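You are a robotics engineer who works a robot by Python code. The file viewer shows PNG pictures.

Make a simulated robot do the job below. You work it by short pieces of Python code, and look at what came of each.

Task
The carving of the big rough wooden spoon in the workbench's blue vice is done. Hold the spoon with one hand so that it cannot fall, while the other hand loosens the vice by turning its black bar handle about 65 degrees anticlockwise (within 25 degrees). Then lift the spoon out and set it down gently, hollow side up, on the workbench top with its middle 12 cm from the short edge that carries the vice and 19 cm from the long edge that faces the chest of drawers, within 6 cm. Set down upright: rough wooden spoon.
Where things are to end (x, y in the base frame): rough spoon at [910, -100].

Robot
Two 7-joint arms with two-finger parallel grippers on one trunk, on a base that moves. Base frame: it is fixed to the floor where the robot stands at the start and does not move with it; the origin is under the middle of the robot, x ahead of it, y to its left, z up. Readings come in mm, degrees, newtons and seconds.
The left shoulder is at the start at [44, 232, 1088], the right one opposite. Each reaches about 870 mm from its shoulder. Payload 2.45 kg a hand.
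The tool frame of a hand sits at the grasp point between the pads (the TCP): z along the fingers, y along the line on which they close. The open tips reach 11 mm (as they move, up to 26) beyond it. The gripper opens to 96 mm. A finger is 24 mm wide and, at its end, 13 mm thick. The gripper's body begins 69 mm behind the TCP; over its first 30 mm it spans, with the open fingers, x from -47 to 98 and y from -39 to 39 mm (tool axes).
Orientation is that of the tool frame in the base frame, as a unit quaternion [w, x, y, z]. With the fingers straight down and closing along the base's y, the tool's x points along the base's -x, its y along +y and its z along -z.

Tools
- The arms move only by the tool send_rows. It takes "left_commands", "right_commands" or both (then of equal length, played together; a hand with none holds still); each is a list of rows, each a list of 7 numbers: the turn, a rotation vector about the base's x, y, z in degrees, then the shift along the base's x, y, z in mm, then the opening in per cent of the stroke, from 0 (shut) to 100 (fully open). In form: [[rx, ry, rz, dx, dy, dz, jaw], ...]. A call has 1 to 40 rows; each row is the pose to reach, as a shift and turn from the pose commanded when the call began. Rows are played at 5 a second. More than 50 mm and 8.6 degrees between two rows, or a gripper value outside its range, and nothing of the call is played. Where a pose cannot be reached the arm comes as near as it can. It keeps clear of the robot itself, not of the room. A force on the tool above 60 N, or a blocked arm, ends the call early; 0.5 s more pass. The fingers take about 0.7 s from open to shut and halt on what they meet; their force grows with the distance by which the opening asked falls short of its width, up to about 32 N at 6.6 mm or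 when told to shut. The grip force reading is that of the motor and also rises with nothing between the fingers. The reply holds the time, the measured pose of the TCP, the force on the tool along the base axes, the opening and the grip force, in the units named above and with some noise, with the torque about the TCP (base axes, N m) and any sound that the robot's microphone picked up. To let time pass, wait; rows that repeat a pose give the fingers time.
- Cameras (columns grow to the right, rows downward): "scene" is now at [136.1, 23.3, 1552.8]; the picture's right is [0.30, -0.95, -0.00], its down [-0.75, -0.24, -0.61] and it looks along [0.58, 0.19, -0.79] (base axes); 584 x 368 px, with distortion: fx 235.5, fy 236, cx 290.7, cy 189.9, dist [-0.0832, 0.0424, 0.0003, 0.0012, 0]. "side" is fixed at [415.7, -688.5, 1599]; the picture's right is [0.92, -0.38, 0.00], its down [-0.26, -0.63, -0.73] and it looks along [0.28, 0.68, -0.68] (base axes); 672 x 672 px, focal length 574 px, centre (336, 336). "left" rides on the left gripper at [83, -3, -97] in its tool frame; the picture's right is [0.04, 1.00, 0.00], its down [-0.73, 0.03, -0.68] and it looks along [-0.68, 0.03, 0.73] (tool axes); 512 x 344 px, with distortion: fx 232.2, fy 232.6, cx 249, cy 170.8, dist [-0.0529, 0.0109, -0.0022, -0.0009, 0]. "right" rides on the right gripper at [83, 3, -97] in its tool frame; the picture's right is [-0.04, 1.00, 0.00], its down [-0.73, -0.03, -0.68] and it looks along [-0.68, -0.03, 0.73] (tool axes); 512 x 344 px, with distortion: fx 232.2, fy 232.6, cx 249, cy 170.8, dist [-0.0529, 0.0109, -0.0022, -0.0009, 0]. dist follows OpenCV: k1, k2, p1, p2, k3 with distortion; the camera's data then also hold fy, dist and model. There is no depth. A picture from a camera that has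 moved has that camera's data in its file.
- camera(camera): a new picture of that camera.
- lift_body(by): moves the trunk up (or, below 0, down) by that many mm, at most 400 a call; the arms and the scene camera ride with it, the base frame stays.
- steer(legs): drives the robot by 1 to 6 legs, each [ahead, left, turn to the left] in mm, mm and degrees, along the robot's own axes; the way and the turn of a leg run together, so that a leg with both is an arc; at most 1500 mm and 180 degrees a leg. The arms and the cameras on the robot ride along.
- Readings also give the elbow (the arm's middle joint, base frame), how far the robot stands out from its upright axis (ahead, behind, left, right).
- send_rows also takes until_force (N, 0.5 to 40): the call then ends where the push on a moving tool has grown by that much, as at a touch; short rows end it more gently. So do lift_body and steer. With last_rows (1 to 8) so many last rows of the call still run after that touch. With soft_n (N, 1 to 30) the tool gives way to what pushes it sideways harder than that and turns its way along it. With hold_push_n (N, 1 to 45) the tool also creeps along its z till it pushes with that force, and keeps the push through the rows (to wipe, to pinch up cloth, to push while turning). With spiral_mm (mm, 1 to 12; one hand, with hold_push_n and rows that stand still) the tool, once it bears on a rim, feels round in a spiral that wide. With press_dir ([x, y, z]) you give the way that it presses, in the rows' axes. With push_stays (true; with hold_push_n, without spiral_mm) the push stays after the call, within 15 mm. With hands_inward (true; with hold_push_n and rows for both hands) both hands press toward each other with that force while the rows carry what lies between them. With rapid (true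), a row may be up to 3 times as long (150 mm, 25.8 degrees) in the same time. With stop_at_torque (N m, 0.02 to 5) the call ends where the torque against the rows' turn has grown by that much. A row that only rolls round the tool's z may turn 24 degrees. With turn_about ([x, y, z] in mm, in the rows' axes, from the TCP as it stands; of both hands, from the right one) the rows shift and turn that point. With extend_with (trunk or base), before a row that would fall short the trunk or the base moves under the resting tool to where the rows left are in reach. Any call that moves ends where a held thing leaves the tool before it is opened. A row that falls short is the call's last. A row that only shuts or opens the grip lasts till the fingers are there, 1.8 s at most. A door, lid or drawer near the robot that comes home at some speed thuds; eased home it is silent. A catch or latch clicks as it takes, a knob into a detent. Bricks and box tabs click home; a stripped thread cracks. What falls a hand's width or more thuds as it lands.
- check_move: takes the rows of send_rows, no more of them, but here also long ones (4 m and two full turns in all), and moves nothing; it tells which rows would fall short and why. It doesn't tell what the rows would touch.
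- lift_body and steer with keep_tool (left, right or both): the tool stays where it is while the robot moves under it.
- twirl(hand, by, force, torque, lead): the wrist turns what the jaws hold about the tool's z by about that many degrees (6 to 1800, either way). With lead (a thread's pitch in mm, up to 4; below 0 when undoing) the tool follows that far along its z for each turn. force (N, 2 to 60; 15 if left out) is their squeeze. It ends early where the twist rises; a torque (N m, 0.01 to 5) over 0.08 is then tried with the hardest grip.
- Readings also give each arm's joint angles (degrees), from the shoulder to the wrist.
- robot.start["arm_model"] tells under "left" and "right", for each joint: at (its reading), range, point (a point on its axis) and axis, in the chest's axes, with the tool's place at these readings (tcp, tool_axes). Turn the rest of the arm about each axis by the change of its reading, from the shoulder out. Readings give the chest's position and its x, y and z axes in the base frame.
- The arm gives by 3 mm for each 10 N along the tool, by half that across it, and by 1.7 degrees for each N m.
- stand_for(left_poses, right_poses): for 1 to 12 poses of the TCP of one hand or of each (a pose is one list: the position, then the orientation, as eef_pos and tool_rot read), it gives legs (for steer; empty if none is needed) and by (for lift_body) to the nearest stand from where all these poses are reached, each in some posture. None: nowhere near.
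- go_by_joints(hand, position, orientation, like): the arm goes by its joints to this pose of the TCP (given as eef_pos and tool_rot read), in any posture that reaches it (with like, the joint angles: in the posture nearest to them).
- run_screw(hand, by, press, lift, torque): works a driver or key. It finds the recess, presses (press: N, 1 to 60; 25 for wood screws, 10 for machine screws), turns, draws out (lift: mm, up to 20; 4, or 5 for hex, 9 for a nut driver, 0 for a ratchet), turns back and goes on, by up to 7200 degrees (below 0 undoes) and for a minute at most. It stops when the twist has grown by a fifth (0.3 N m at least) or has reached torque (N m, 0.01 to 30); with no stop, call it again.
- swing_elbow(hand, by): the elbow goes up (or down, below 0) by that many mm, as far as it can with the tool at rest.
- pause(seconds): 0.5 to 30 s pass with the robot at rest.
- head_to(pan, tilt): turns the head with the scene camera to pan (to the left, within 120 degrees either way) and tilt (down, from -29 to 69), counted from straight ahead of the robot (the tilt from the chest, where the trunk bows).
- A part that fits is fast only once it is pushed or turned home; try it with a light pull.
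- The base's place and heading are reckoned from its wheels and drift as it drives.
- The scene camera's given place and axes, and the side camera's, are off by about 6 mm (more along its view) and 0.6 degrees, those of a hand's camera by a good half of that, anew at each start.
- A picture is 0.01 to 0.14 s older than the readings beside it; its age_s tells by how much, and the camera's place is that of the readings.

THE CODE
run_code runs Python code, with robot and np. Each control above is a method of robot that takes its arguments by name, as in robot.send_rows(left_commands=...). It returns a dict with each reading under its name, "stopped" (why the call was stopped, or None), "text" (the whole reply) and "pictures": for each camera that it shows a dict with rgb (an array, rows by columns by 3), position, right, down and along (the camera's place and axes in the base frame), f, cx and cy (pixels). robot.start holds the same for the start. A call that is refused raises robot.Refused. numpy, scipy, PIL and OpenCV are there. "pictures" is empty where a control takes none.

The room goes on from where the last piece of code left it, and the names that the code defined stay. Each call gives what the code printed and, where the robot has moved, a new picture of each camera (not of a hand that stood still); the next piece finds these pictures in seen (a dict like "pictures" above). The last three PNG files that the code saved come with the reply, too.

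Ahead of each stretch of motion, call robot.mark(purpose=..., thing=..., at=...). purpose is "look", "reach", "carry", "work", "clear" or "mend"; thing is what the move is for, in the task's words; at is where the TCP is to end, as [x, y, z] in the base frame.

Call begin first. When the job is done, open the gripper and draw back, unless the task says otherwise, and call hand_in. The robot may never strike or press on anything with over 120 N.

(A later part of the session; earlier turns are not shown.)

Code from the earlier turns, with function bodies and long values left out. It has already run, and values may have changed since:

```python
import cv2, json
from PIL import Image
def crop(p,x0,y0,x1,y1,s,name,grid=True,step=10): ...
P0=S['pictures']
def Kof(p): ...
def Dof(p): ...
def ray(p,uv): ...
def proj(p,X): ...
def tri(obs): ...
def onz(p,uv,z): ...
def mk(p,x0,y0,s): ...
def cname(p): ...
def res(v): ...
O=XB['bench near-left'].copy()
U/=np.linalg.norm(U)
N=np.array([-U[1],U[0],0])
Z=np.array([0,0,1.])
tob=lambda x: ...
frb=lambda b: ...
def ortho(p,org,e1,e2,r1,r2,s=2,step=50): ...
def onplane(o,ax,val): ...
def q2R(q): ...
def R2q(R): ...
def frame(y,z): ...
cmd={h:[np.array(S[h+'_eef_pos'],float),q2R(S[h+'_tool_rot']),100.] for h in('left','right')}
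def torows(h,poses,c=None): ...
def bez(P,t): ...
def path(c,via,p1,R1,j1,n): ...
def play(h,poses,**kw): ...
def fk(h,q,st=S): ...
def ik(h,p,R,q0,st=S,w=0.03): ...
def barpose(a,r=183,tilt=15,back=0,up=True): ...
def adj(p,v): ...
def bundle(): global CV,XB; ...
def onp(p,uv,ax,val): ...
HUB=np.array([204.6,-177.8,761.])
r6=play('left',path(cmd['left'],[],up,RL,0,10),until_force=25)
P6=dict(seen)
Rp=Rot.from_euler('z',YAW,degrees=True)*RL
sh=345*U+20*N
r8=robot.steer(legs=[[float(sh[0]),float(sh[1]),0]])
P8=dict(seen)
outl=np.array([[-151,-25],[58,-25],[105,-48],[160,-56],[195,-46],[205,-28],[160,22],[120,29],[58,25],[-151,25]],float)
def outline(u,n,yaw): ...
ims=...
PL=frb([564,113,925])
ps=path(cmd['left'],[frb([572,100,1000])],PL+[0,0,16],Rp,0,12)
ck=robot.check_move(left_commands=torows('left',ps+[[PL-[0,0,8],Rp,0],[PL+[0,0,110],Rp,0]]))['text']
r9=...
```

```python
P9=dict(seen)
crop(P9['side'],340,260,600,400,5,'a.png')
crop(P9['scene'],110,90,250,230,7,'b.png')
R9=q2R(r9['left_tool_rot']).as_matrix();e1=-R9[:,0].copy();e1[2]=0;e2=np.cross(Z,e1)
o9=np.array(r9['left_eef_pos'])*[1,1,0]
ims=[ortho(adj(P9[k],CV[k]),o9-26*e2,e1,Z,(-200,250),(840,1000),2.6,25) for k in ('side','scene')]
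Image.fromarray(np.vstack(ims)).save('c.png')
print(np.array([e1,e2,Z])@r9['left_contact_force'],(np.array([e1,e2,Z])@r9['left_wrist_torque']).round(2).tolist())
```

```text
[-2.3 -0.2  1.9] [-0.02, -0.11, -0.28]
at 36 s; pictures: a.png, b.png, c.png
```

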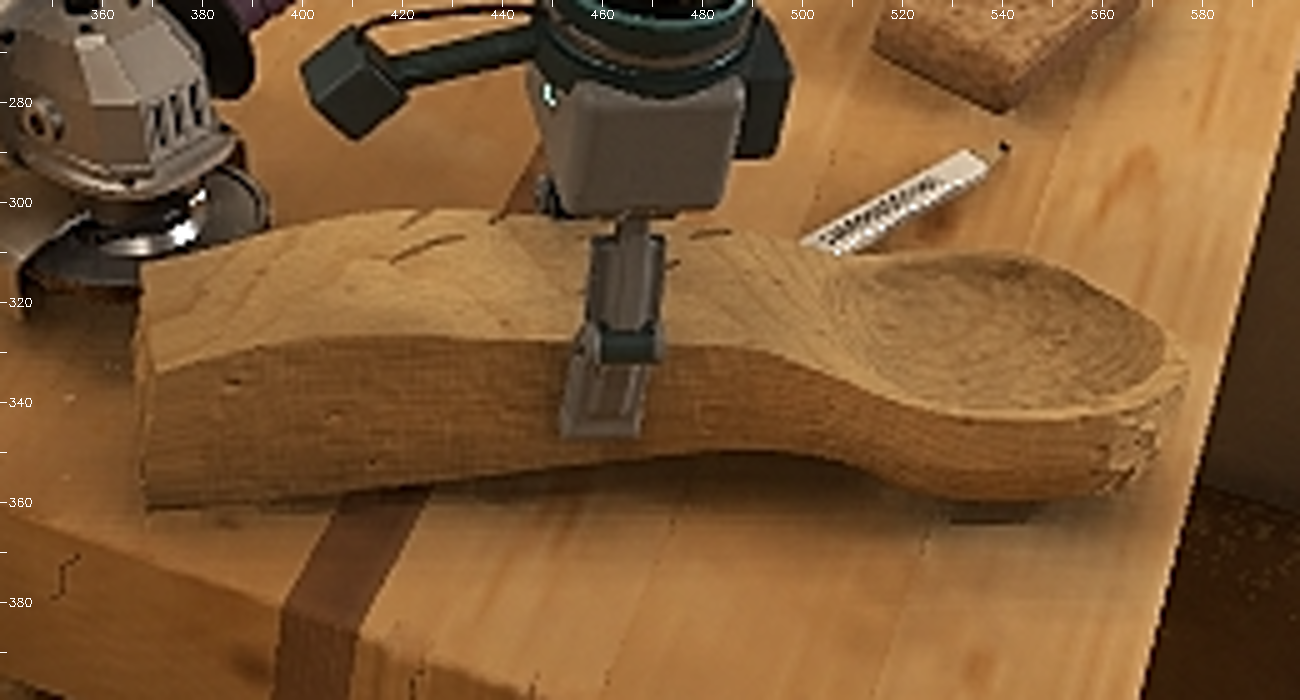

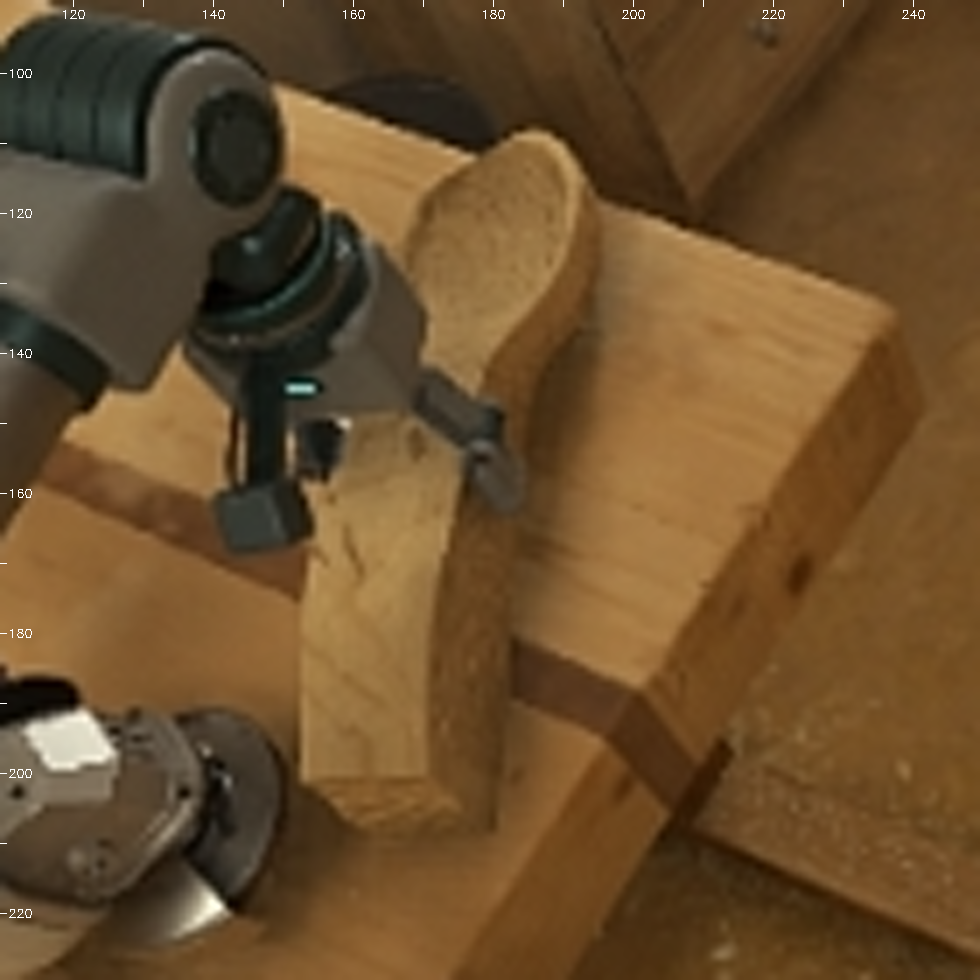

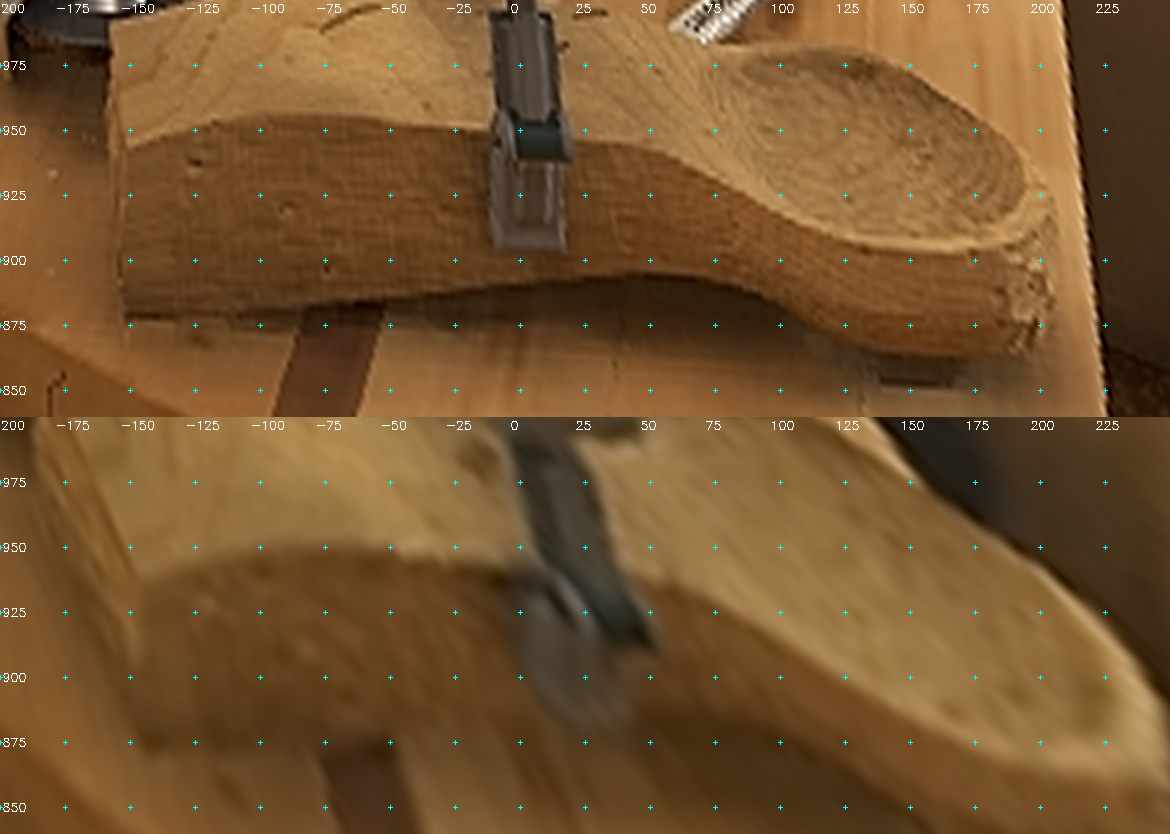

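```python
c=cmd['left'];end=c[0]+[-55,20,150]
robot.mark(purpose='clear',thing='rough wooden spoon',at=end.tolist())
ps=[[c[0],c[1],58],[c[0]+[0,0,2],c[1],72]]+path([c[0]+[0,0,2],c[1],72],[c[0]+[0,0,125]],end,c[1],100,10)
r11=play('left',ps)
```

```text
clock: 40.2
left_eef_pos: [840.8, -76.4, 1091.3]
left_tool_rot: [0.001, 0.164, 0.986, 0.001]
left_contact_force: [0.4, -0.4, 0.0]
left_wrist_torque: [-0.03, 0.02, 0.0]
left_finger_gap: 93.0
left_finger_force: 0.1
left_joint angles: [117.3, 24.3, -88.3, 65.2, 103.0, -106.6, 23.8]
left_elbow: [595.6, 107.3, 1203.0]
right_eef_pos: [700.6, -455.5, 647.0]
right_tool_rot: [-0.035, 0.702, 0.403, 0.586]
right_contact_force: [0.4, -0.3, 0.1]
right_wrist_torque: [-0.01, 0.01, 0.03]
right_finger_gap: 56.9
right_finger_force: 0.1
right_joint angles: [-3.6, 45.7, -29.1, 104.7, -46.7, 0.2, -126.4]
right_elbow: [276.5, -706.5, 831.9]
left joints allow a turn about the tool's z of: [190.0, -150.0]
trunk travel left (down, up): [-256.0, 311.0]
robot x, y, heading: [247.6, -240.0, 0.5]
stands out: [647.0, 311.0, 414.0, 551.0]
chest position: [276.5, -240.8, 1088.1]
chest axes: [[0.9924, 0.0085, -0.1224], [-0.0085, 1.0, 0.001], [0.1224, 0.0001, 0.9925]]
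head pan, tilt: [-25.0, 64.0]
at 40 s; pictures: scene, left, side
```

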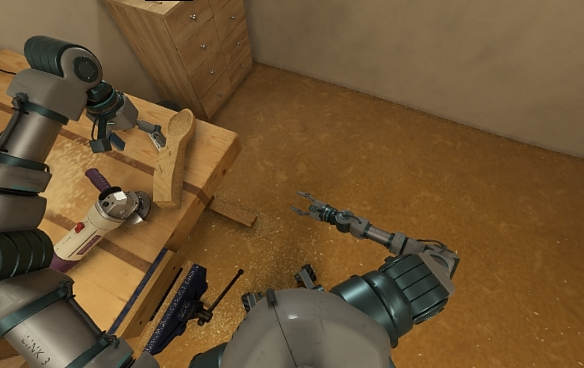

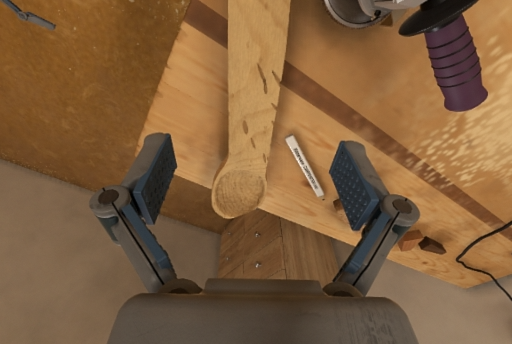

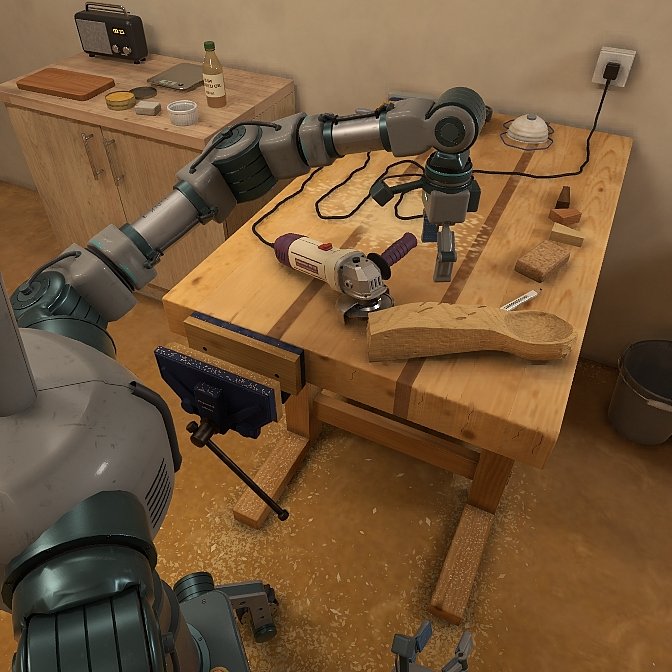

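```python
PE=dict(seen);cs=adj(PE['side'],CV['side']);cc=adj(PE['scene'],CV['scene']);cl=adj(PE['left'],CV['left'])
k0=onp(cs,np.array([187.3,483]),1,-178)-HUB;k1=onp(cs,np.array([282.7,514]),1,-179)-HUB
print('turn',np.degrees(np.arctan2(k1[0],-k1[2])-np.arctan2(k0[0],-k0[2])))
butt,e=tri([(cs,np.array([369.3,322.5])),(cc,np.array([161,200.5]))]);print(tob(butt),e)
tip,e=tri([(cs,np.array([576,333.])),(cc,np.array([186,108.5])),(cl,np.array([227,218.]))]);print(tob(tip),e)
m=(butt+tip)/2;print('middle',m,'from short edge',tob(m)[1],'from long edge',766-tob(m)[0],'off goal',np.linalg.norm(m[:2]-[910,-100]))
Image.fromarray(np.hstack([P0['side']['rgb'][80:540,140:650],PE['side']['rgb'][80:540,140:650]])).save('a.png')
```

```text
turn 66.8820643886018
[433.1  34.7 952.1] [array([ 0.1, -0.1]), array([0.1, 0.1])]
[752.6 182.2 939.7] [array([ 2.5, -2.3]), array([-0.2,  0.6]), array([-1.2, -1.9])]
middle [ 910.1 -120.4  945.9] from short edge 108.46306988580673 from long edge 173.1487267126006 off goal 20.436212608501044
at 40 s; pictures: a.png
```

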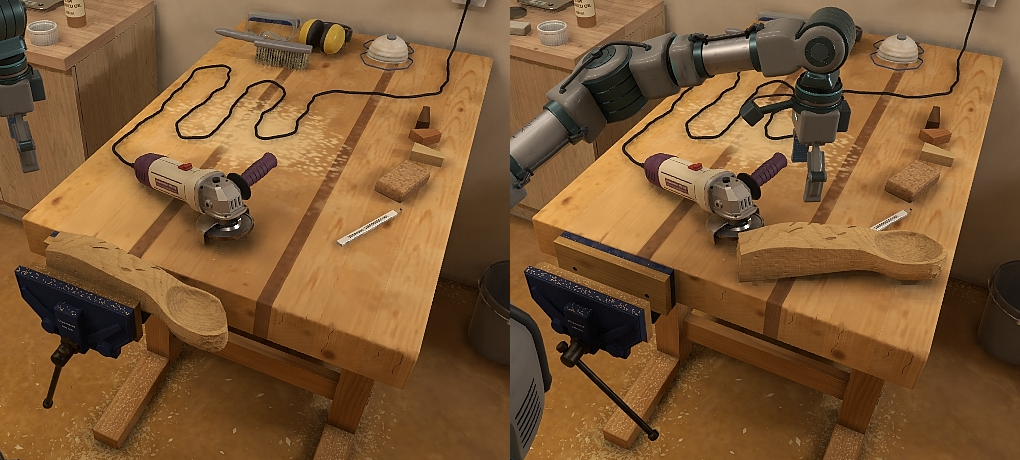

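Request:
hand_in()

```text
Handed in.
```

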